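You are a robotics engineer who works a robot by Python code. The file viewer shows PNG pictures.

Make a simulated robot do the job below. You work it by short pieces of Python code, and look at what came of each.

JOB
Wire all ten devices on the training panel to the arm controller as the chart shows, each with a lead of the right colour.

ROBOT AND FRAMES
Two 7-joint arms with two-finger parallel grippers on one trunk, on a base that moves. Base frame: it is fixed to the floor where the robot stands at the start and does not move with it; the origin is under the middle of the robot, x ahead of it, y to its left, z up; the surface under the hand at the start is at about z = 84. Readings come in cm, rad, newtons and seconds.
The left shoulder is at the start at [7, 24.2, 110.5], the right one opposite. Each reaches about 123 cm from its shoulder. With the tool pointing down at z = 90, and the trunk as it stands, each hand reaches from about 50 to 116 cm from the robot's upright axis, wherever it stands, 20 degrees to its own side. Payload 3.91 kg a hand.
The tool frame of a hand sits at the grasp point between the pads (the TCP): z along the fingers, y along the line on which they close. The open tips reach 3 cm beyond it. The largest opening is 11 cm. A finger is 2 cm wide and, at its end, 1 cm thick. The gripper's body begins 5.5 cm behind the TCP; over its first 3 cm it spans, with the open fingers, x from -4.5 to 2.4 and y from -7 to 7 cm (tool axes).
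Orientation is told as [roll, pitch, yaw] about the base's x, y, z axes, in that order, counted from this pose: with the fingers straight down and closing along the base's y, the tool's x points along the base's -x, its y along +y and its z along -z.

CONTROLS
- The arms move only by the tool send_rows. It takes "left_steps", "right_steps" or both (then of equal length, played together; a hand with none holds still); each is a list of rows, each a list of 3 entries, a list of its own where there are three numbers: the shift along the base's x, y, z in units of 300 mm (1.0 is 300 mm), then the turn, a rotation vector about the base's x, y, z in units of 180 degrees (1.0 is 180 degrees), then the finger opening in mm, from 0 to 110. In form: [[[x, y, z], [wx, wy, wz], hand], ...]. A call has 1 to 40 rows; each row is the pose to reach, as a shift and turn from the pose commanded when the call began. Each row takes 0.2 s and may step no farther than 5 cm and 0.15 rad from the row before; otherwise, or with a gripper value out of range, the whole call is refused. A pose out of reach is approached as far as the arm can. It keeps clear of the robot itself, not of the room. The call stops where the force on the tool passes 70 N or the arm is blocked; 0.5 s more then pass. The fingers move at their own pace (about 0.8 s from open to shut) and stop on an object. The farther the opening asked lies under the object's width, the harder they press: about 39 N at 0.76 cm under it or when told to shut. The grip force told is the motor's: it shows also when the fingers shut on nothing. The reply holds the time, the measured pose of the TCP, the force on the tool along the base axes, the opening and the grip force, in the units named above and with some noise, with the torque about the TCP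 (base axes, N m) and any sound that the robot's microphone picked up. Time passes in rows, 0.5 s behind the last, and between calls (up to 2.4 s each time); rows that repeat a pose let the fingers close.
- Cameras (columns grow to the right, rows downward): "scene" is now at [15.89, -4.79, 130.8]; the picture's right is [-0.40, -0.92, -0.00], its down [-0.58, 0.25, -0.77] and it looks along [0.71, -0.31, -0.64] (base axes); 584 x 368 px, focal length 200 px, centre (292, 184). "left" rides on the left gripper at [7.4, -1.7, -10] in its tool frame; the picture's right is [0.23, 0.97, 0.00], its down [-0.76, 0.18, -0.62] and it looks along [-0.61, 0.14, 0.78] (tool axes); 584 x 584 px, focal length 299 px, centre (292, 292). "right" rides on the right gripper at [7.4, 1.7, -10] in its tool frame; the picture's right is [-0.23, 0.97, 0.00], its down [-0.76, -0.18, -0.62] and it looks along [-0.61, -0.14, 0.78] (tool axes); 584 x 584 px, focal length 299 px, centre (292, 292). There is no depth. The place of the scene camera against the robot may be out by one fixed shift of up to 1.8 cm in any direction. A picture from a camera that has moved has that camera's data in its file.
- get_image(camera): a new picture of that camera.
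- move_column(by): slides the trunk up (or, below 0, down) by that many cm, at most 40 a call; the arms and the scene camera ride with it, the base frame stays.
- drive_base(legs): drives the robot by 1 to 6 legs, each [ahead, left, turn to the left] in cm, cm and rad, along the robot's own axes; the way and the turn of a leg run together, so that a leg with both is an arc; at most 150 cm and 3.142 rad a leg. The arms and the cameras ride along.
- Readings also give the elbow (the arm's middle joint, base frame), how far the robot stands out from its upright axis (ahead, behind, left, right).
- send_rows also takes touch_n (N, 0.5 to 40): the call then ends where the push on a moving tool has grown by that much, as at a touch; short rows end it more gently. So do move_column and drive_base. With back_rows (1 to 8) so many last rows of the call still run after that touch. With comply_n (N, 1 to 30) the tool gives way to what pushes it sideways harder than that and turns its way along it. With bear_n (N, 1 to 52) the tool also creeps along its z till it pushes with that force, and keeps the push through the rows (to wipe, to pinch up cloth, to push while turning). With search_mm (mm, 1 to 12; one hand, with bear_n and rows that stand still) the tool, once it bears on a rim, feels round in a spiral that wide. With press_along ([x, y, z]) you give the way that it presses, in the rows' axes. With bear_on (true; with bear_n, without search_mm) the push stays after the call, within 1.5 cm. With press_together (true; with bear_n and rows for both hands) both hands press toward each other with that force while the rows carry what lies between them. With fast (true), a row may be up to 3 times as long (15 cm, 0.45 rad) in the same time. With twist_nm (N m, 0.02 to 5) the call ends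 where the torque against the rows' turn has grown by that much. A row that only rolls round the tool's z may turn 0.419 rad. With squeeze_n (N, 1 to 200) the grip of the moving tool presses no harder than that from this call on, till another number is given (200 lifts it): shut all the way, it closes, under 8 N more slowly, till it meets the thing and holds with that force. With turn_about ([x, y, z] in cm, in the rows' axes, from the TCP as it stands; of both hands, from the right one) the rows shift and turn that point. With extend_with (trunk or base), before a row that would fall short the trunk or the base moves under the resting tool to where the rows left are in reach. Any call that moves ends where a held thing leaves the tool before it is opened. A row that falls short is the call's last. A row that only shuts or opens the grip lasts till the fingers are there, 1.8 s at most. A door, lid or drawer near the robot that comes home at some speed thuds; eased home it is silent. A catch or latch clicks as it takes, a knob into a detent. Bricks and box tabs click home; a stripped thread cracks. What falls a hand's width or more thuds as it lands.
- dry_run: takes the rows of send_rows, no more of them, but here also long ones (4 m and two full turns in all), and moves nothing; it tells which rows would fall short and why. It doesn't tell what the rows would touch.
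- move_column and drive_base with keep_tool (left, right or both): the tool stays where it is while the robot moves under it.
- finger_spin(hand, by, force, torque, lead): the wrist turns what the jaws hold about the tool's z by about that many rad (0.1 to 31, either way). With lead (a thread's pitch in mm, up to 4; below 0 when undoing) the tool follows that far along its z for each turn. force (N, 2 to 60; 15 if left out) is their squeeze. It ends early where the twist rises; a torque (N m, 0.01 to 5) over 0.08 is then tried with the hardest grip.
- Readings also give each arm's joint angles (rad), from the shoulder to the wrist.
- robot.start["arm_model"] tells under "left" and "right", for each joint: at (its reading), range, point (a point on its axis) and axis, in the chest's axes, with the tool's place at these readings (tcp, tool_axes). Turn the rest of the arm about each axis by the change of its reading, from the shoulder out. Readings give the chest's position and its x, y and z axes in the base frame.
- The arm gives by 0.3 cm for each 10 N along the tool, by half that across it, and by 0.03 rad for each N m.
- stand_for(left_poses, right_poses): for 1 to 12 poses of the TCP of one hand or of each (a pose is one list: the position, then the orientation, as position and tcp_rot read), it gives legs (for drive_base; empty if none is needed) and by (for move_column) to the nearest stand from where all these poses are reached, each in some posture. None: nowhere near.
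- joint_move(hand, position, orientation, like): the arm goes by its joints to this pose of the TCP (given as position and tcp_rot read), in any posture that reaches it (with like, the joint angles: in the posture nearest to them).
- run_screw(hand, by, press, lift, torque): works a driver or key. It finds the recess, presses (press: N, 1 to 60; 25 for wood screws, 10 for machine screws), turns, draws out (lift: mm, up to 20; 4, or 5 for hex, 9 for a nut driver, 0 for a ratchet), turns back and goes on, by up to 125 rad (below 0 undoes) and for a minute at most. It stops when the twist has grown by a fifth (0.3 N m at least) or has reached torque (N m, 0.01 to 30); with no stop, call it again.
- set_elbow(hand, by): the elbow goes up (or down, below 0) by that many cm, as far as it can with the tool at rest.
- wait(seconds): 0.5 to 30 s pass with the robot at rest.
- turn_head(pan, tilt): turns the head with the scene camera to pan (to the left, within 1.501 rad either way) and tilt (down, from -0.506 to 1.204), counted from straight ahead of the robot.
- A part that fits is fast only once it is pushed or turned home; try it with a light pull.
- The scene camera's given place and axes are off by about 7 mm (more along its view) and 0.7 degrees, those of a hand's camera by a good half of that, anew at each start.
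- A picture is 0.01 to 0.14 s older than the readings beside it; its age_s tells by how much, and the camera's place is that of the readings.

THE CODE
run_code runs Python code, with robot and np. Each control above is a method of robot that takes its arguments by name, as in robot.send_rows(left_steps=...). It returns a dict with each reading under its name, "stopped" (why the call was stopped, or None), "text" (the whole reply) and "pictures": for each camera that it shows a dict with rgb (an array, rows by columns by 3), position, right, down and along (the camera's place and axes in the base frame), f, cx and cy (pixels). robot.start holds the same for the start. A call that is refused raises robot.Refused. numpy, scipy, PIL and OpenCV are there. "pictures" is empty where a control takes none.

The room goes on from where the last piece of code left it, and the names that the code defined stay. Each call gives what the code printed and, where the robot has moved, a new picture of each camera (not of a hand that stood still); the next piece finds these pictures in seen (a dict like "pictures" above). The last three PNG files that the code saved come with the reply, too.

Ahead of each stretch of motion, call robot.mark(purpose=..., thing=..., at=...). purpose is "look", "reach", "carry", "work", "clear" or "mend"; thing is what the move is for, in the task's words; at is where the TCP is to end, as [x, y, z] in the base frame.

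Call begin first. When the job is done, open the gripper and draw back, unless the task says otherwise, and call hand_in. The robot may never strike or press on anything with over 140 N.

Request:
begin()

```text
The code runs in /workdir/runs/start0.
t: 0.0
left_position: [82.33, -10.07, 123.53]
left_tcp_rot: [-0.001, 0.002, 0.001]
left_ft_force: [0.5, 1.4, 0.2]
left_moment: [0.01, -0.01, 0.03]
left_finger_gap: 11.01
left_gripper_force: 0.0
left_joint angles: [1.751, 0.173, -1.183, 1.283, 1.625, -2.014, 1.157]
left_elbow: [59.79, 30.54, 121.28]
right_position: [54.09, -49.65, 124.42]
right_tcp_rot: [0.0, 0.001, 0.001]
right_ft_force: [-0.4, 0.2, 0.2]
right_moment: [-0.01, 0.0, -0.01]
right_finger_gap: 10.99
right_gripper_force: 0.0
right_joint angles: [2.382, 1.358, -1.775, 2.012, -1.148, 2.019, -2.409]
right_elbow: [18.06, -76.12, 120.68]
trunk travel left (down, up): [-55.0, 39.0]
robot x, y, heading: [0.1, 0.26, -0.0]
stands out: [88.5, 27.0, 39.1, 85.4]
chest position: [0.94, -0.43, 110.44]
chest axes: [[1.0, 0.0, -0.0088], [0.0, 1.0, 0.0043], [0.0088, -0.0043, 1.0]]
head pan, tilt: [-0.41, 0.679]
at 0 s; pictures: scene, right, left
```

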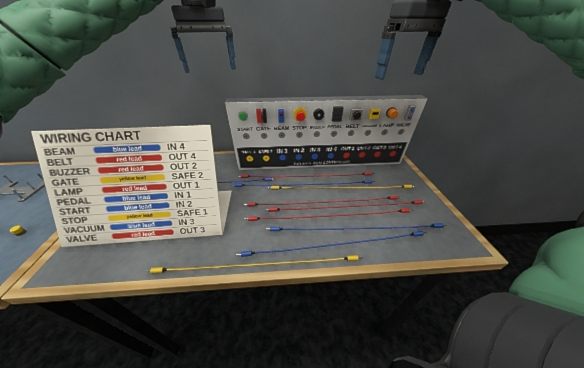

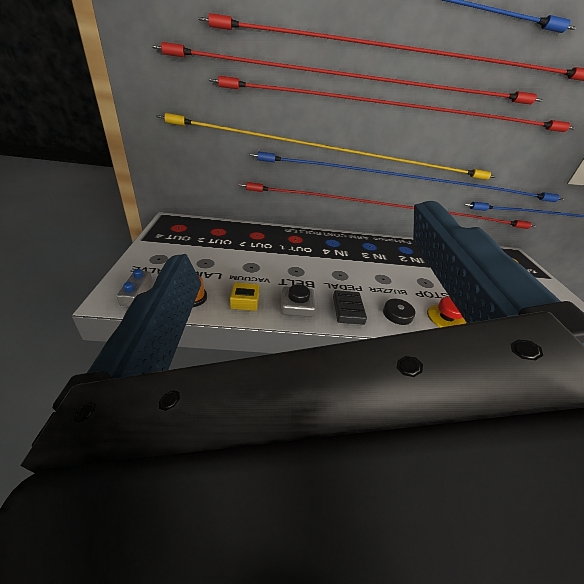

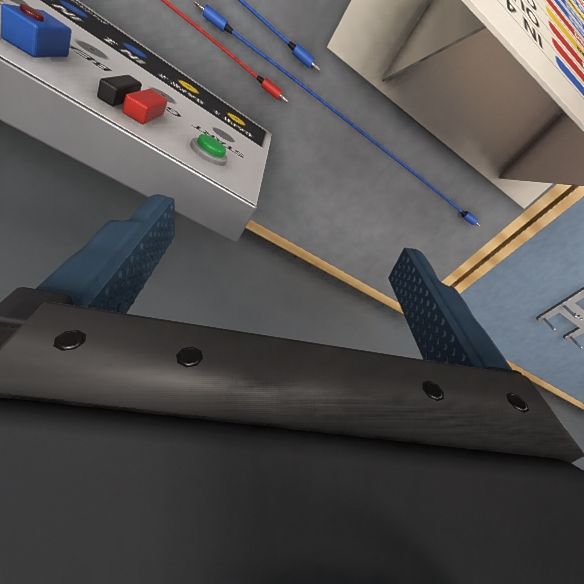

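```python
from PIL import Image
import cv2, json
S=robot.start
print(S.keys())
for k,p in S['pictures'].items():
    print(k,{a:(np.round(b,4).tolist() if a!='rgb' else b.shape) for a,b in p.items()})
print(S['arm_model'])
def crop(p,box,s,name):
    im=Image.fromarray(p['rgb'] if isinstance(p,dict) else p).crop(box)
    im=im.resize((int(im.width*s),int(im.height*s)),Image.LANCZOS); im.save(name)
P0=S['pictures']
crop(P0['scene'],(20,120,240,260),5,'a.png')
crop(P0['scene'],(210,85,450,200),6,'b.png')
crop(P0['scene'],(130,160,480,290),4,'c.png')
```

```text
dict_keys(['stopped', 'text', 't', 'left_position', 'left_tcp_rot', 'left_ft_force', 'left_moment', 'left_finger_gap', 'left_gripper_force', 'left_joint angles', 'left_elbow', 'right_position', 'right_tcp_rot', 'right_ft_force', 'right_moment', 'right_finger_gap', 'right_gripper_force', 'right_joint angles', 'right_elbow', 'trunk travel left (down, up)', 'robot x, y, heading', 'stands out', 'chest position', 'chest axes', 'head pan, tilt', 'pictures', 'arm_model'])
scene {'position': [15.89, -4.79, 130.8], 'right': [-0.398, -0.9174, -0.0005], 'down': [-0.5834, 0.2535, -0.7716], 'along': [0.7079, -0.3068, -0.6361], 'f': 199.8, 'cx': 292.0, 'cy': 184.0, 'age_s': 0.03, 'rgb': (368, 584, 3)}
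right {'position': [46.94, -47.97, 134.21], 'right': [0.2282, 0.9736, 0.0003], 'down': [0.7618, -0.1787, 0.6227], 'along': [0.6063, -0.1419, -0.7825], 'f': 298.6, 'cx': 292.0, 'cy': 292.0, 'age_s': 0.021, 'rgb': (584, 584, 3)}
left {'position': [75.06, -11.81, 133.6], 'right': [-0.2278, 0.9737, 0.0022], 'down': [0.7628, 0.1771, 0.6219], 'along': [0.6051, 0.1433, -0.7831], 'f': 298.6, 'cx': 292.0, 'cy': 292.0, 'age_s': 0.026, 'rgb': (584, 584, 3)}
{'left': {'at': [1.75039, 0.17279, -1.18333, 1.28282, 1.62543, -2.01394, 1.15663], 'range': [[-1.15192, 2.96706], [-0.40143, 2.56563], [-2.56563, 2.56563], [0.03491, 2.51327], [-2.86234, 2.86234], [-2.00713, 2.00713], [-3.00197, 3.00197]], 'point': [[6.02, 16.07, 0.06], [6.02, 24.73, 0.02], [21.72, 27.53, 3.0], [58.67, 30.69, 11.46], [67.73, 19.11, 18.73], [79.84, -8.86, 33.68], [79.94, -8.9, 28.18]], 'axis': [[0.0, -1.0, 0.0043], [-0.1873, 0.0043, 0.9823], [-0.9677, -0.1727, -0.1838], [0.2372, -0.3761, -0.8957], [-0.3569, 0.8238, -0.4404], [-0.9151, -0.403, -0.0122], [-0.0164, 0.007, 0.9998]], 'slides': [False, False, False, False, False, False, False], 'tcp': [80.16, -8.99, 14.68], 'tool_axes': [[-0.9999, -0.0007, -0.0164], [-0.0006, 1.0, -0.007], [0.0164, -0.007, -0.9998]]}, 'right': {'at': [2.3829, 1.35787, -1.77552, 2.01271, -1.1493, 2.01865, -2.40838], 'range': [[-1.15192, 2.96706], [-0.40143, 2.56563], [-2.56563, 2.56563], [0.03491, 2.51327], [-2.86234, 2.86234], [-2.00713, 2.00713], [-3.00197, 3.00197]], 'point': [[6.02, -15.11, 0.19], [6.02, -23.77, 0.23], [8.36, -39.62, 2.81], [16.78, -75.82, 10.9], [29.12, -69.07, 19.34], [51.61, -48.47, 34.25], [51.7, -48.51, 28.75]], 'axis': [[0.0, -1.0, 0.0043], [0.7318, -0.003, -0.6815], [0.1439, -0.9768, 0.1588], [-0.5811, 0.0465, 0.8125], [0.6625, 0.6068, 0.4391], [-0.669, 0.743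, -0.0174], [0.0168, -0.0083, -0.9998]], 'slides': [False, False, False, False, False, False, False], 'tcp': [51.93, -48.63, 15.25], 'tool_axes': [[-0.9999, 0.0001, -0.0168], [0.0002, 1.0, -0.0083], [0.0168, -0.0083, -0.9998]]}}
at 0 s; pictures: a.png, b.png, c.png
```

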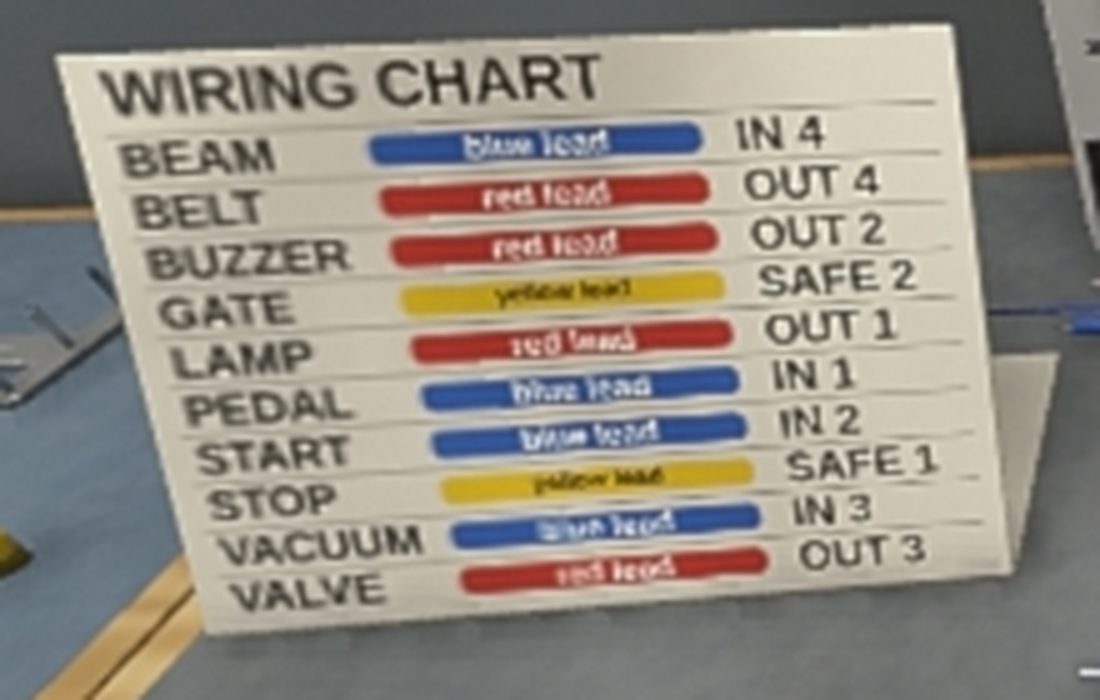

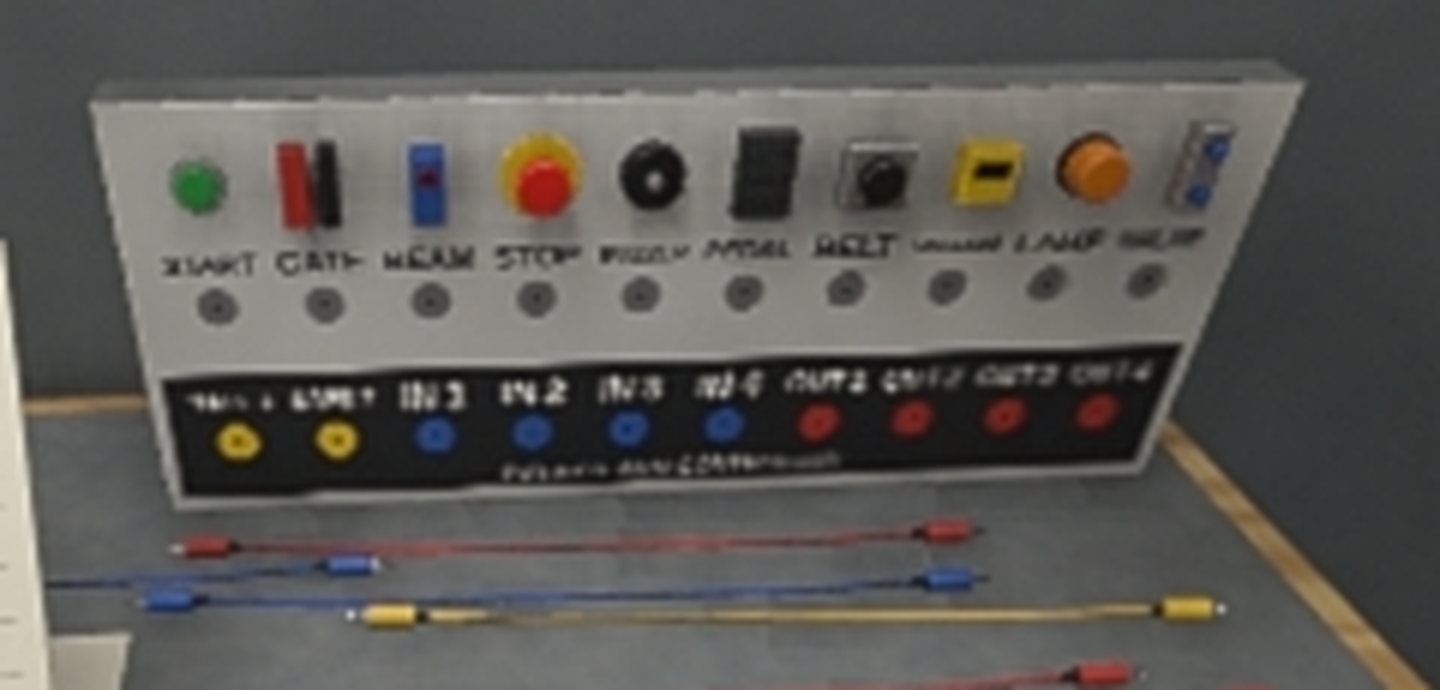

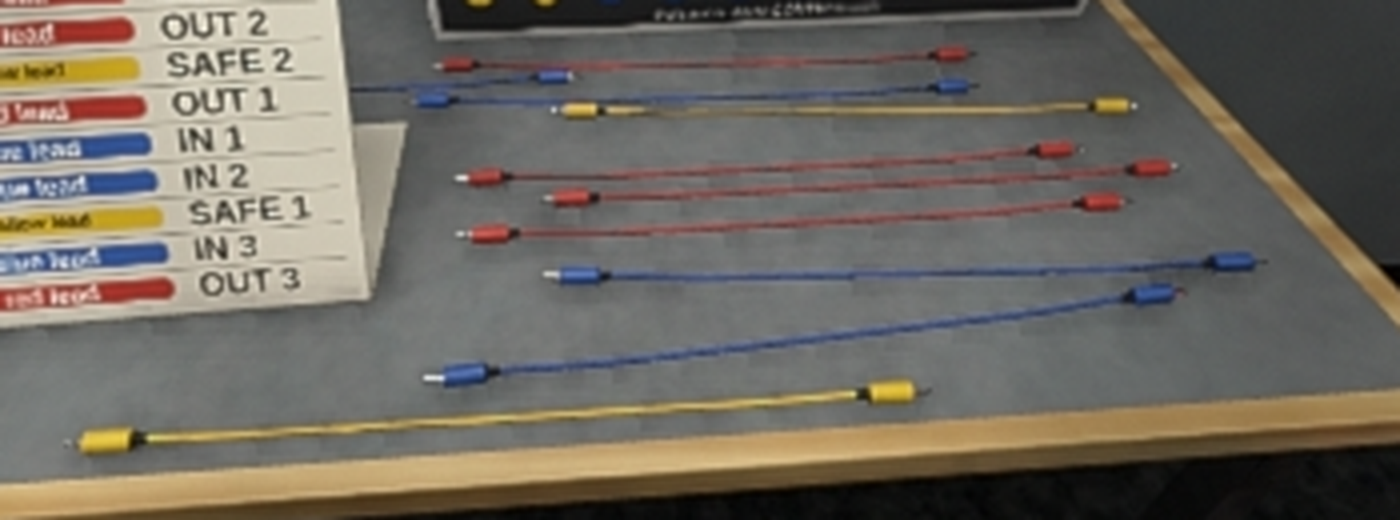

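```python
crop(P0['right'],(60,190,560,370),3,'a.png')
crop(P0['right'],(130,0,584,240),3,'b.png')
crop(P0['left'],(0,0,500,260),3,'c.png')
```

```text
at 0 s; pictures: a.png, b.png, c.png
```

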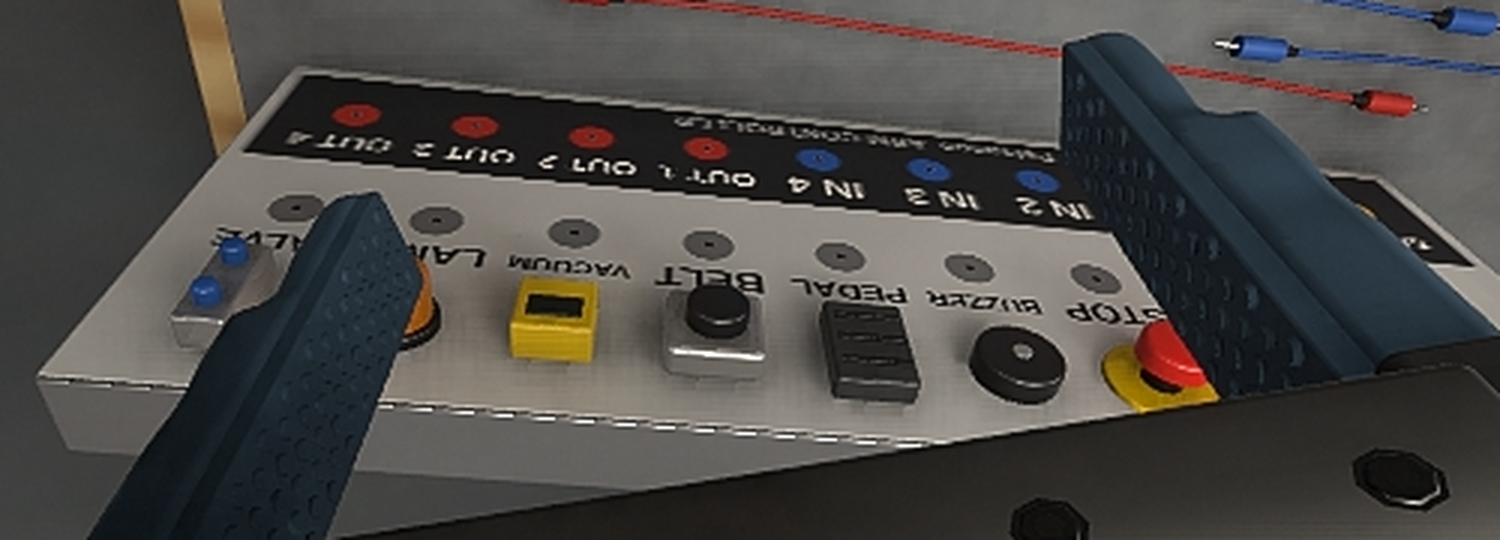

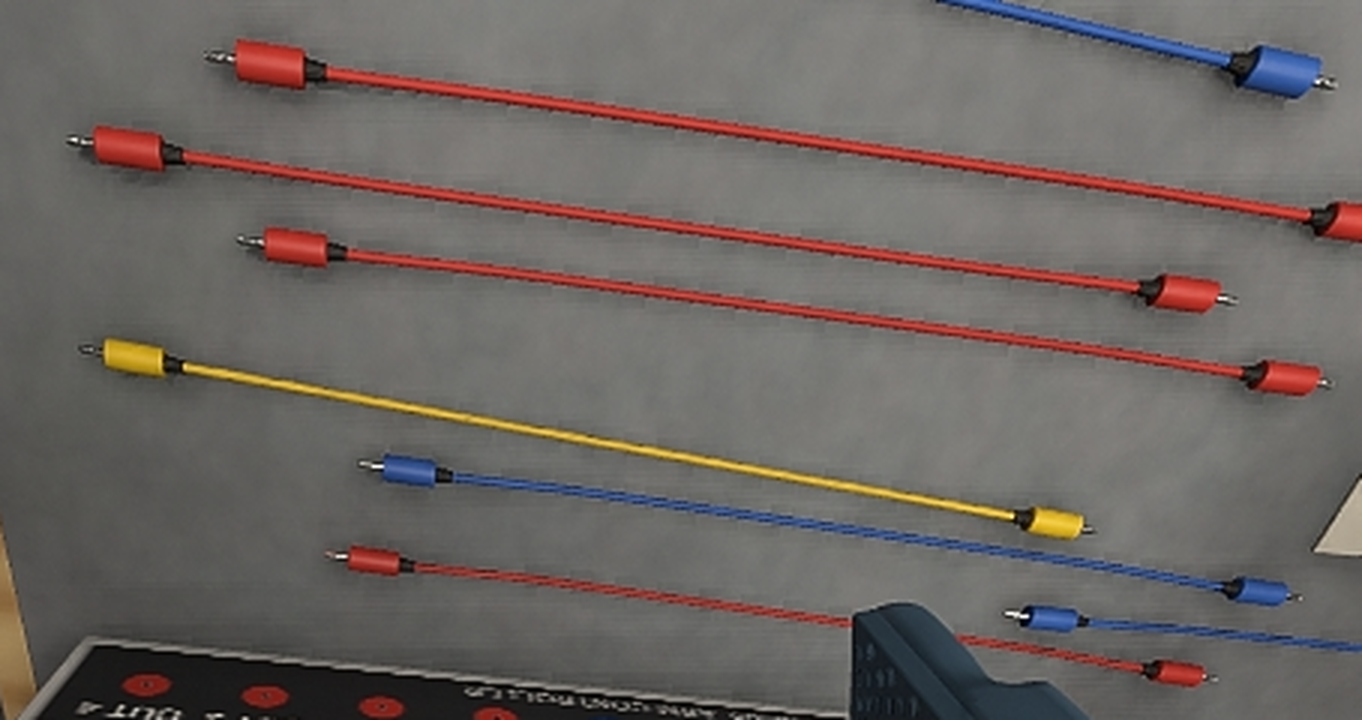

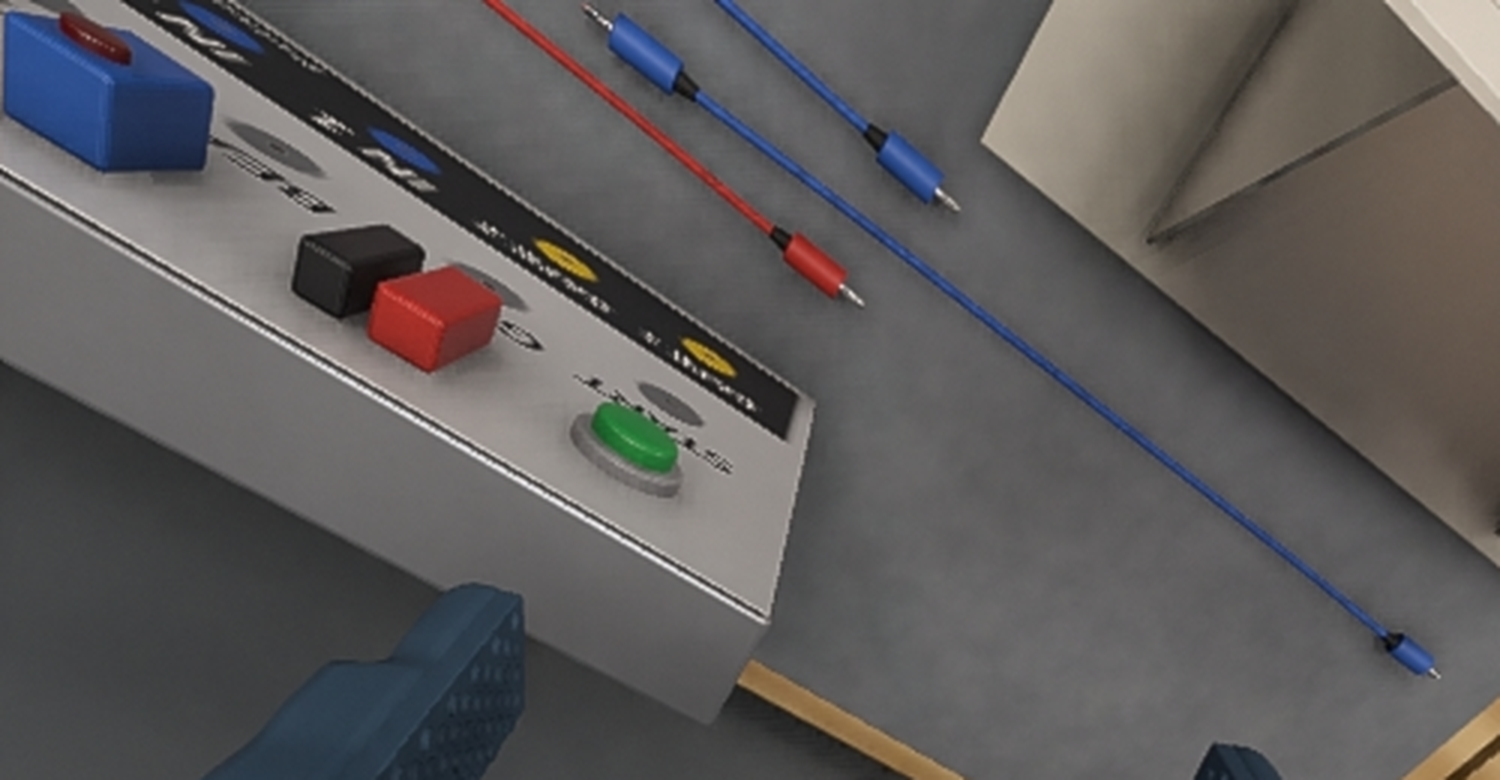

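```python
np.set_printoptions(precision=2,suppress=True,linewidth=160)
def ray(p,u,v):
    d=np.array(p['along'])+np.array(p['right'])*(u-p['cx'])/p['f']+np.array(p['down'])*(v-p['cy'])/p['f']
    return np.array(p['position'],float),d/np.linalg.norm(d)
def proj(p,X):
    X=np.asarray(X,float)-np.array(p['position'])
    z=X@np.array(p['along'])
    return np.stack([p['cx']+p['f']*(X@np.array(p['right']))/z,p['cy']+p['f']*(X@np.array(p['down']))/z],-1)
def tri(obs):
    A=np.zeros((3,3));b=np.zeros(3)
    for p,u,v in obs:
        o,d=ray(p,u,v);M=np.eye(3)-np.outer(d,d);A+=M;b+=M@o
    X=np.linalg.solve(A,b)
    return X,[np.round(proj(p,X)-[u,v],1).tolist() for p,u,v in obs]
def onz(p,u,v,z):
    o,d=ray(p,u,v);return o+d*(z-o[2])/d[2]
sc=lambda x,y:(P0['scene'],210+x/6,85+y/6)
sc2=lambda x,y:(P0['scene'],130+x/4,160+y/4)
r1=lambda x,y:(P0['right'],60+x/3,190+y/3)
r2=lambda x,y:(P0['right'],130+x/3,y/3)
l1=lambda x,y:(P0['left'],x/3,y/3)
pts={
'VALVE':[sc(1146,279),r1(296,208)],
'LAMP':[sc(1047,283),r1(437,220)],
'VAC':[sc(947,286),r1(574,233)],
'BELT':[sc(846,289),r1(708,245)],
'PEDAL':[sc(743,292),r1(840,256)],
'BUZ':[sc(640,295),r1(969,268)],
'STOP':[sc(536,298),r1(1096,279)],
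'BEAM':[sc(431,300),l1(278,148)],
'START':[sc(217,306),l1(670,403)],
'OUT4':[sc(1097,411),r1(356,115)],
'OUT3':[sc(1004,415),r1(475,126)],
'OUT2':[sc(912,418),r1(591,137)],
'OUT1':[sc(818,421),r1(705,149)],
'IN4':[sc(724,425),r1(818,159)],
'IN3':[sc(628,428),r1(928,170)],
'IN2':[sc(532,432),r1(1037,181),l1(222,27)],
'IN1':[sc(435,435),l1(404,151)],
'S2':[sc(337,439),l1(565,260)],
'S1':[sc(238,441),l1(707,357)],
'TL':[sc(90,101),l1(768,622)],
'TR':[sc(1305,80),r1(38,378)],
'BL':[sc(177,510),l1(815,398)],
'BR':[sc(1143,472),r1(300,66)],
'red1L':[sc(207,546),r2(1180,673),l1(815,265)],
'red1R':[sc(948,531),r2(373,560)],
'blue1R':[sc(351,565),r2(1052,618),l1(645,52)],
'blue2L':[sc(170,600),r2(1263,591),l1(910,168)],
'blue2R':[sc(948,579),r2(409,470)],
'y1L':[sc(391,615),r2(1057,523)],
'y1R':[sc(1188,608),r2(134,357)],
'r2L':[sc2(485,177),r2(1292,378)],
'r2R':[sc2(1055,150),r2(296,247)],
'r3L':[sc2(573,197),r2(1188,294)],
'r3R':[sc2(1153,168),r2(128,148)],
'r4R':[sc2(1103,202),r2(271,63)],
'b3L':[sc2(580,275),r2(1287,72)],
}
for k,o in pts.items(): print(k,*tri(o))
```

```text
VALVE [ 65.2  -71.91  97.53] [[0.4, 0.1], [0.8, 0.5]]
LAMP [ 67.33 -65.64  97.52] [[0.2, 0.1], [0.3, 0.2]]
VAC [ 69.49 -59.4   97.58] [[0.0, -0.0], [-0.0, -0.0]]
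BELT [ 71.59 -53.16  97.67] [[-0.1, -0.1], [-0.2, -0.2]]
PEDAL [ 73.69 -46.9   97.74] [[-0.1, -0.1], [-0.2, -0.2]]
BUZ [ 75.8  -40.72  97.83] [[-0.1, -0.2], [-0.4, -0.4]]
STOP [ 77.85 -34.54  97.93] [[-0.2, -0.2], [-0.5, -0.5]]
BEAM [ 78.8  -28.66  98.78] [[1.5, -0.9], [8.5, 2.8]]
START [ 83.12 -16.67  98.6 ] [[1.7, -0.4], [5.9, 1.9]]
OUT4 [ 65.16 -71.86  87.83] [[0.4, 0.1], [0.8, 0.5]]
OUT3 [ 67.34 -65.6   87.81] [[0.3, 0.1], [0.6, 0.5]]
OUT2 [ 69.42 -59.36  87.93] [[0.2, 0.1], [0.3, 0.3]]
OUT1 [ 71.62 -53.17  87.98] [[0.1, 0.1], [0.2, 0.2]]
IN4 [ 73.66 -46.93  88.07] [[0.0, 0.0], [-0.0, -0.0]]
IN3 [ 75.83 -40.75  88.12] [[0.0, 0.0], [-0.0, 0.0]]
IN2 [ 76.9  -34.8   89.28] [[1.6, -1.3], [0.4, -1.9], [7.8, 5.5]]
IN1 [ 78.83 -28.71  89.24] [[1.6, -0.8], [7.0, 2.5]]
S2 [ 80.97 -22.71  89.11] [[1.7, -0.6], [5.9, 2.1]]
S1 [ 83.13 -16.7   89.13] [[1.7, -0.4], [5.1, 1.8]]
TL [ 85.2  -11.91 110.35] [[1.6, -0.1], [5.8, 1.9]]
TR [ 63.89 -77.34 109.46] [[0.3, 0.0], [0.9, 0.3]]
BL [ 84.64 -12.06  83.88] [[1.3, -0.2], [3.4, 1.3]]
BR [ 63.3  -76.35  82.77] [[0.1, 0.0], [0.3, 0.2]]
red1L [ 79.36 -12.99  84.54] [[1.4, -0.9], [-0.3, -1.9], [4.0, 3.1]]
red1R [ 62.68 -58.19  83.28] [[0.2, 0.1], [0.2, 0.2]]
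blue1R [ 73.96 -20.93  84.53] [[1.6, -1.2], [-0.1, -2.2], [5.4, 4.6]]
blue2L [75.01 -9.65 84.48] [[1.4, -1.0], [-0.6, -2.1], [4.1, 3.2]]
blue2R [ 58.58 -54.83  83.26] [[0.3, 0.1], [0.5, 0.4]]
y1L [ 69.03 -21.07  83.71] [[-0.2, -0.2], [-0.5, -0.5]]
y1R [ 50.44 -66.64  83.19] [[0.6, 0.1], [1.1, 0.9]]
r2L [ 64.13 -10.9   83.81] [[-0.4, -0.3], [-0.9, -0.8]]
r2R [ 48.01 -57.22  83.19] [[0.4, 0.1], [0.8, 0.7]]
r3L [ 59.12 -16.81  83.8 ] [[-0.4, -0.4], [-0.9, -0.9]]
r3R [ 42.97 -63.11  83.25] [[0.6, 0.1], [1.3, 1.1]]
r4R [ 41.75 -55.96  83.36] [[0.4, 0.1], [0.7, 0.8]]
b3L [ 51.57 -14.7   83.81] [[-0.5, -0.4], [-1.0, -1.0]]
at 0 s; pictures: none, as the robot has not moved
```

```python
def avg(cam,n=6):
    ps=[robot.get_image(camera=cam) for i in range(n)]
    ps=[q['pictures'][cam] for q in ps]
    p=dict(ps[-1]); p['rgb']=np.mean([q['rgb'].astype(float) for q in ps],0).round().astype(np.uint8)
    for k in ['position','right','down','along']: p[k]=np.mean([q[k] for q in ps],0)
    return p,ps
A0={}
for c in ['scene','left','right']:
    A0[c],ps=avg(c)
    print(c,[q['position'] for q in ps],[q['along'] for q in ps])
r=robot.get_image(camera='scene'); print(r['text']); print(r.keys())
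def gam(a,g=0.6): return (255*(a/255.)**g).astype(np.uint8)
crop(gam(A0['scene']['rgb']),(150,0,470,100),4.5,'a.png')
crop(A0['scene'],(0,0,584,368),2.5,'b.png')
crop(gam(A0['right']['rgb']),(0,0,584,584),2,'c.png')
```

```text
scene [array([ 15.89,  -4.79, 130.8 ]), array([ 15.89,  -4.79, 130.8 ]), array([ 15.89,  -4.79, 130.8 ]), array([ 15.89,  -4.79, 130.8 ]), array([ 15.89,  -4.79, 130.8 ]), array([ 15.89,  -4.79, 130.8 ])] [array([ 0.71, -0.31, -0.64]), array([ 0.71, -0.31, -0.64]), array([ 0.71, -0.31, -0.64]), array([ 0.71, -0.31, -0.64]), array([ 0.71, -0.31, -0.64]), array([ 0.71, -0.31, -0.64])]
left [array([ 75.06, -11.81, 133.6 ]), array([ 75.06, -11.81, 133.6 ]), array([ 75.06, -11.81, 133.6 ]), array([ 75.06, -11.81, 133.6 ]), array([ 75.06, -11.81, 133.6 ]), array([ 75.06, -11.81, 133.6 ])] [array([ 0.61,  0.14, -0.78]), array([ 0.61,  0.14, -0.78]), array([ 0.61,  0.14, -0.78]), array([ 0.61,  0.14, -0.78]), array([ 0.61,  0.14, -0.78]), array([ 0.61,  0.14, -0.78])]
right [array([ 46.94, -47.97, 134.21]), array([ 46.94, -47.97, 134.21]), array([ 46.94, -47.97, 134.21]), array([ 46.94, -47.97, 134.21]), array([ 46.94, -47.97, 134.21]), array([ 46.94, -47.97, 134.21])] [array([ 0.61, -0.14, -0.78]), array([ 0.61, -0.14, -0.78]), array([ 0.61, -0.14, -0.78]), array([ 0.61, -0.14, -0.78]), array([ 0.61, -0.14, -0.78]), array([ 0.61, -0.14, -0.78])]
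taken
dict_keys(['stopped', 'text', 'taken', 'pictures'])
at 0 s; pictures: a.png, b.png, c.png
```

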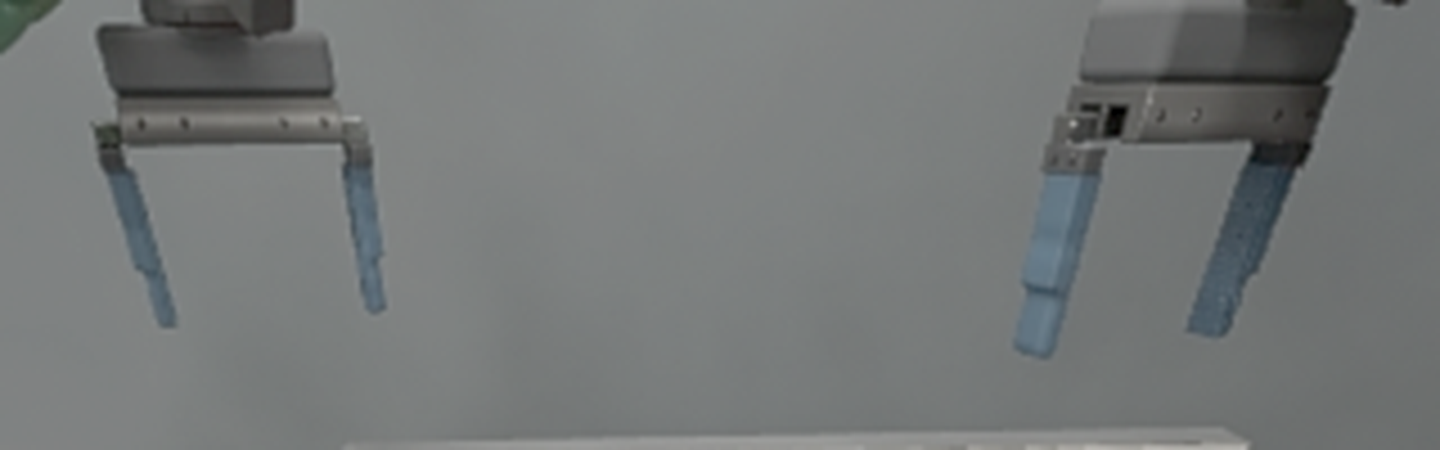

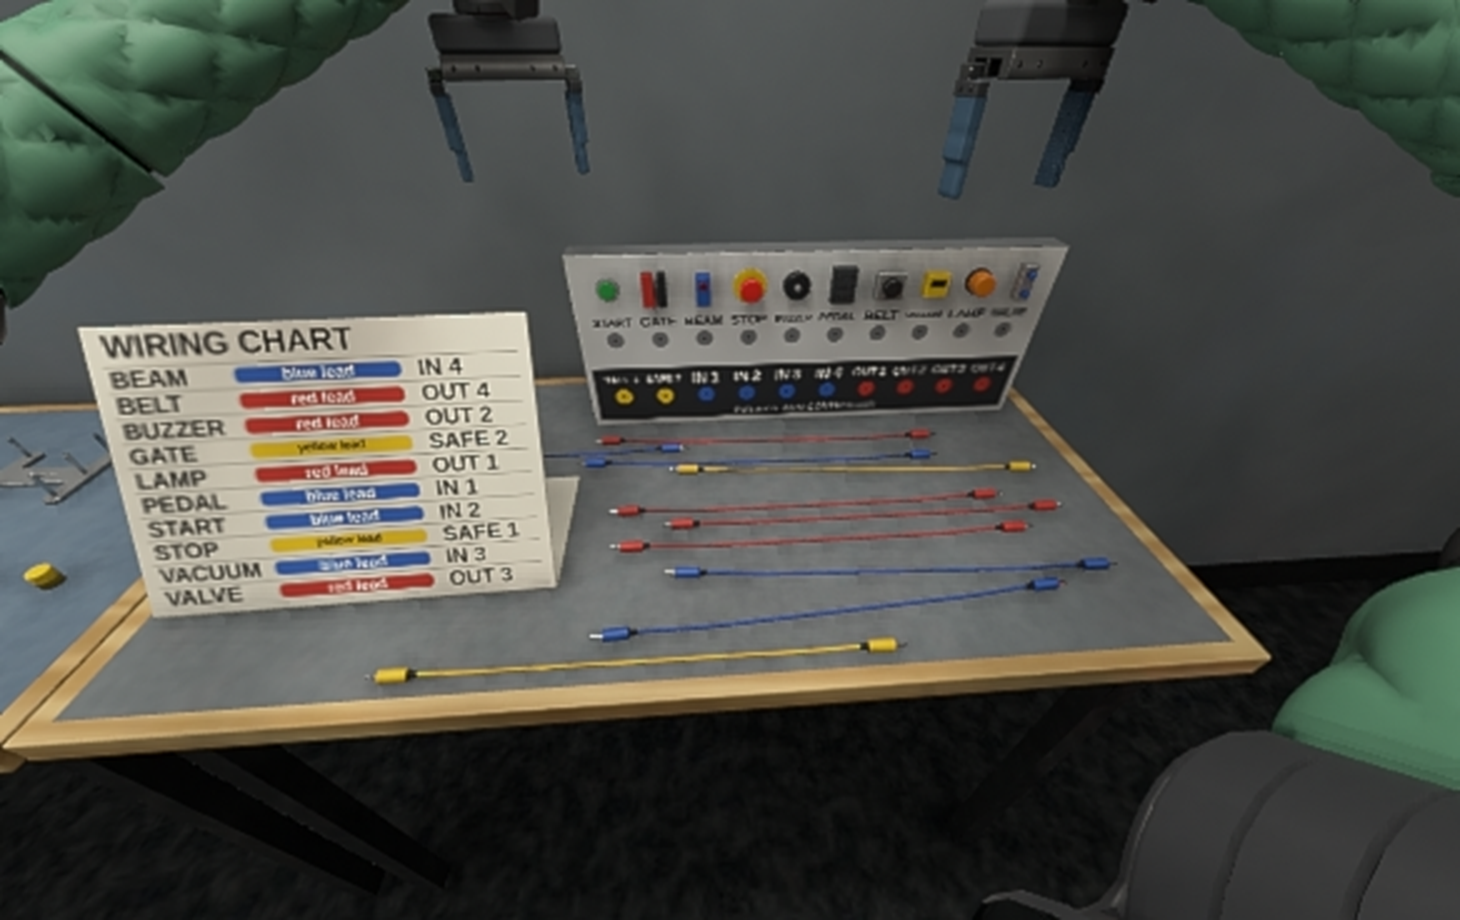

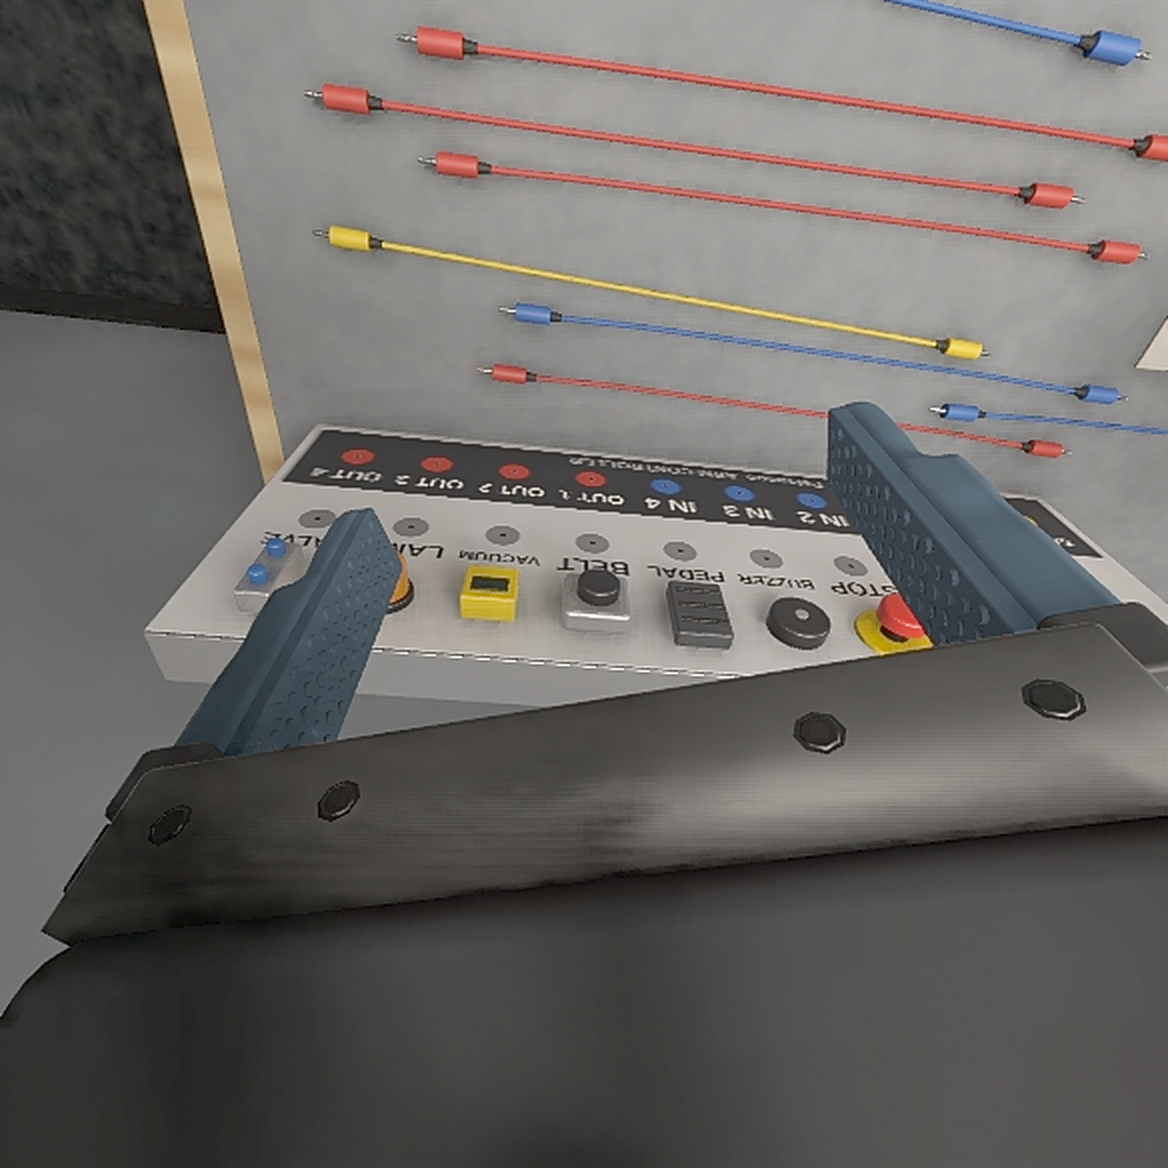

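```python
from scipy.spatial.transform import Rotation as Rot
from scipy.optimize import least_squares
def adj(p,dp,dr):
    q=dict(p);R=Rot.from_rotvec(dr).as_matrix()
    q['position']=np.array(p['position'])+dp
    for k in['right','down','along']: q[k]=R@np.array(p[k])
    return q
up=['START','GATE','BEAM','STOP','BUZ','PEDAL','BELT','VAC','LAMP','VALVE']
lo=['S1','S2','IN1','IN2','IN3','IN4','OUT1','OUT2','OUT3','OUT4']
cams=['scene','right','left']
def cname(p): return [c for c in cams if P0[c] is p][0]
plugs=[k for k in pts if k not in up+lo+['TL','TR','BL','BR']]
def unpack(x):
    C={c:adj(P0[c],x[6*i:6*i+3],x[6*i+3:6*i+6]) for i,c in enumerate(cams)}
    return C,x[18:25],x[25:].reshape(-1,2)
def model(g,k):
    u=np.array([np.cos(g[3]),np.sin(g[3]),0]);v=np.array([-u[1],u[0],0])
    if k in up: return g[:3]+v*g[4]*(4.5-up.index(k))+[0,0,g[5]]
    return g[:3]+v*g[4]*(4.5-lo.index(k))
def res(x):
    C,g,pl=unpack(x);r=[]
    for k,o in pts.items():
        if k in up+lo: X=model(g,k)
        elif k in plugs: X=np.r_[pl[plugs.index(k)],g[6]]
        else: continue
        for p,u,v in o: r+=list((proj(C[cname(p)],X)-[u,v])/0.4)
    r+=list(x[0:3]/1.0)+list(x[3:6]/0.008)+list(x[6:9]/0.25)+list(x[9:12]/0.005)+list(x[12:15]/0.25)+list(x[15:18]/0.005)
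    return np.array(r)
x0=np.r_[np.zeros(18),74.4,-44,88.3,-0.326,6.5,9.6,84,np.array([tri(pts[k])[0][:2] for k in plugs]).ravel()]
s=least_squares(res,x0);C0,g0,pl=unpack(s.x)
print('rms',np.sqrt(np.mean(s.fun**2)),s.x[:18].reshape(3,6)*[1,1,1,57,57,57]);print(np.round(g0,4).tolist())
U=np.array([np.cos(g0[3]),np.sin(g0[3]),0]);V=np.array([-U[1],U[0],0]);O=np.r_[g0[:2],0]
tf=lambda X:np.array([(X-O)@U,(X-O)@V,X[2]])
for k,q in zip(plugs,pl): print(k,tf(np.r_[q,g0[6]]))
for k,(x,y) in dict(r4L=(490,234),b3R=(1232,262),b4L=(465,375),b4R=(1153,294),y2L=(106,441),y2R=(891,392)).items():
    print(k,tf(onz(C0['scene'],130+x/4,160+y/4,g0[6])))
print('b1L',tf(onz(C0['left'],1412/3,654/3,g0[6])))
for k,(x,y) in dict(frontR=(1270,657),frontL=(8,748),backR=(1012,392),chartFL=(155,617),chartFR=(556,586),chartBR=(578,477)).items():
    print(k,tf(onz(C0['scene'],x/2.5,y/2.5,g0[6]-0.7)))
for k in ['TL','TR','BL','BR']: print(k,tf(tri([(C0[cname(p)],u,v) for p,u,v in pts[k]])[0]))
print('robot',tf(np.zeros(3)))
```

```text
rms 0.3858854580558241 [[ 0.83 -0.48  0.7  -0.29  0.33 -0.33]
 [-0.12  0.   -0.07 -0.02  0.01  0.04]
 [ 0.07  0.03  0.02  0.31 -0.04  0.16]]
[73.6161, -43.9356, 89.7414, -0.3375, 6.3477, 9.3819, 85.0959]
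red1L [-4.88 30.77 85.1 ]
red1R [ -6.43 -17.    85.1 ]
blue1R [-7.31 21.52 85.1 ]
blue2L [-10.03  32.46  85.1 ]
blue2R [-11.25 -15.28  85.1 ]
y1L [-12.33  19.16  85.1 ]
y1R [-14.92 -28.66  85.1 ]
r2L [-20.07  27.04  85.1 ]
r2R [-20.12 -20.84  85.1 ]
r3L [-22.76  19.99  85.1 ]
r3R [-22.82 -27.86  85.1 ]
r4R [-26.19 -21.72  85.1 ]
b3L [-30.38  19.49  85.1 ]
r4L [-26.13  26.11  85.1 ]
b3R [-32.71 -28.14  85.1 ]
b4L [-37.78  26.83  85.1 ]
b4R [-35.   -20.75  85.1 ]
y2L [-40.59  47.69  85.1 ]
y2R [-40.95  -0.    85.1 ]
b1L [-7.39 69.43 85.1 ]
frontR [-44.74 -38.98  84.4 ]
frontL [-44.42  78.18  84.4 ]
backR [  5.44 -38.57  84.4 ]
chartFL [-31.7   75.88  84.4 ]
chartFR [-30.77  34.27  84.4 ]
chartBR [-12.19  34.67  84.4 ]
TL [  0.22  33.64 110.99]
TR [  0.08 -33.48 110.98]
BL [-0.15 33.35 84.71]
BR [ -0.24 -33.33  84.83]
robot [-84.01  17.08   0.  ]
at 0 s; pictures: none, as the robot has not moved
```

```python
AM=S['arm_model']
def rv(a,t):
    a=np.asarray(a,float);a=a/np.linalg.norm(a);K=np.array([[0,-a[2],a[1]],[a[2],0,-a[0]],[-a[1],a[0],0]])
    return np.eye(3)+np.sin(t)*K+(1-np.cos(t))*K@K
def fk(h,q,full=False):
    m=AM[h];R=np.eye(3);t=np.zeros(3);P=[];Ax=[]
    for i in range(7):
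        p=np.array(m['point'][i]);a=np.array(m['axis'][i]);a=a/np.linalg.norm(a)
        P.append(R@p+t);Ax.append(R@a)
        Ri=rv(a,q[i]-m['at'][i]);t=t+R@(p-Ri@p);R=R@Ri
    T=R@np.array(m['tool_axes']).T;X=R@np.array(m['tcp'])+t
    return (X,T,np.array(P),np.array(Ax)) if full else (X,T)
for h in AM:
    X,T,P,Ax=fk(h,AM[h]['at'],True)
    CH=np.array(S['chest axes']);cp=np.array(S['chest position'])
    print(h,cp+CH.T@X,cp+CH@X,S[h+'_position']);print(T);print(P, np.linalg.norm(np.diff(P,axis=0),axis=1))
    X,T,P,Ax=fk(h,np.zeros(7),True);print(P,Ax,X)
r=robot.dry_run(left_steps=[[[0,0,0.01],[0,0,0],110]]);print(r)
```

```text
left [ 81.23  -9.48 124.38] [ 80.97  -9.36 125.86] [82.33, -10.07, 123.53]
[[-1.   -0.    0.02]
 [-0.    1.   -0.01]
 [-0.02 -0.01 -1.  ]]
[[ 6.02 16.07  0.06]
 [ 6.02 24.73  0.02]
 [21.72 27.53  3.  ]
 [58.67 30.69 11.46]
 [67.73 19.11 18.73]
 [79.84 -8.86 33.68]
 [79.94 -8.9  28.18]] [ 8.66 16.22 38.04 16.4  33.95  5.5 ]
[[   6.02   16.07    0.06]
 [   6.02   24.73    0.02]
 [   6.16   24.66  -16.2 ]
 [  10.2    24.49  -54.02]
 [   6.63   24.43  -70.03]
 [   6.93   24.28 -103.97]
 [   6.98   24.26 -109.48]] [[ 0.   -1.    0.  ]
 [ 1.    0.    0.01]
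 [-0.01  0.    1.  ]
 [ 0.   -1.    0.  ]
 [-0.01  0.    1.  ]
 [-0.   -1.    0.  ]
 [-0.01  0.    1.  ]] [   7.1    24.21 -122.98]
right [ 53.   -49.13 125.02] [ 52.74 -48.99 126.36] [54.09, -49.65, 124.42]
[[-1.    0.    0.02]
 [ 0.    1.   -0.01]
 [-0.02 -0.01 -1.  ]]
[[  6.02 -15.11   0.19]
 [  6.02 -23.77   0.23]
 [  8.36 -39.62   2.81]
 [ 16.78 -75.82  10.9 ]
 [ 29.12 -69.07  19.34]
 [ 51.61 -48.47  34.25]
 [ 51.7  -48.51  28.75]] [ 8.66 16.23 38.04 16.4  33.95  5.5 ]
[[   6.02  -15.11    0.19]
 [   6.02  -23.77    0.23]
 [   6.16  -23.84  -16.  ]
 [  10.21  -24.    -53.82]
 [   6.64  -24.07  -69.83]
 [   6.93  -24.22 -103.78]
 [   6.98  -24.25 -109.28]] [[ 0.   -1.    0.  ]
 [-1.   -0.   -0.01]
 [ 0.01 -0.   -1.  ]
 [ 0.   -1.    0.  ]
 [ 0.01 -0.   -1.  ]
 [-0.   -1.    0.  ]
 [ 0.01 -0.   -1.  ]] [   7.1   -24.32 -122.78]
{'stopped': None, 'text': 'every row is in reach', 'every row is in reach': '', 'pictures': {}}
at 0 s; pictures: scene
```

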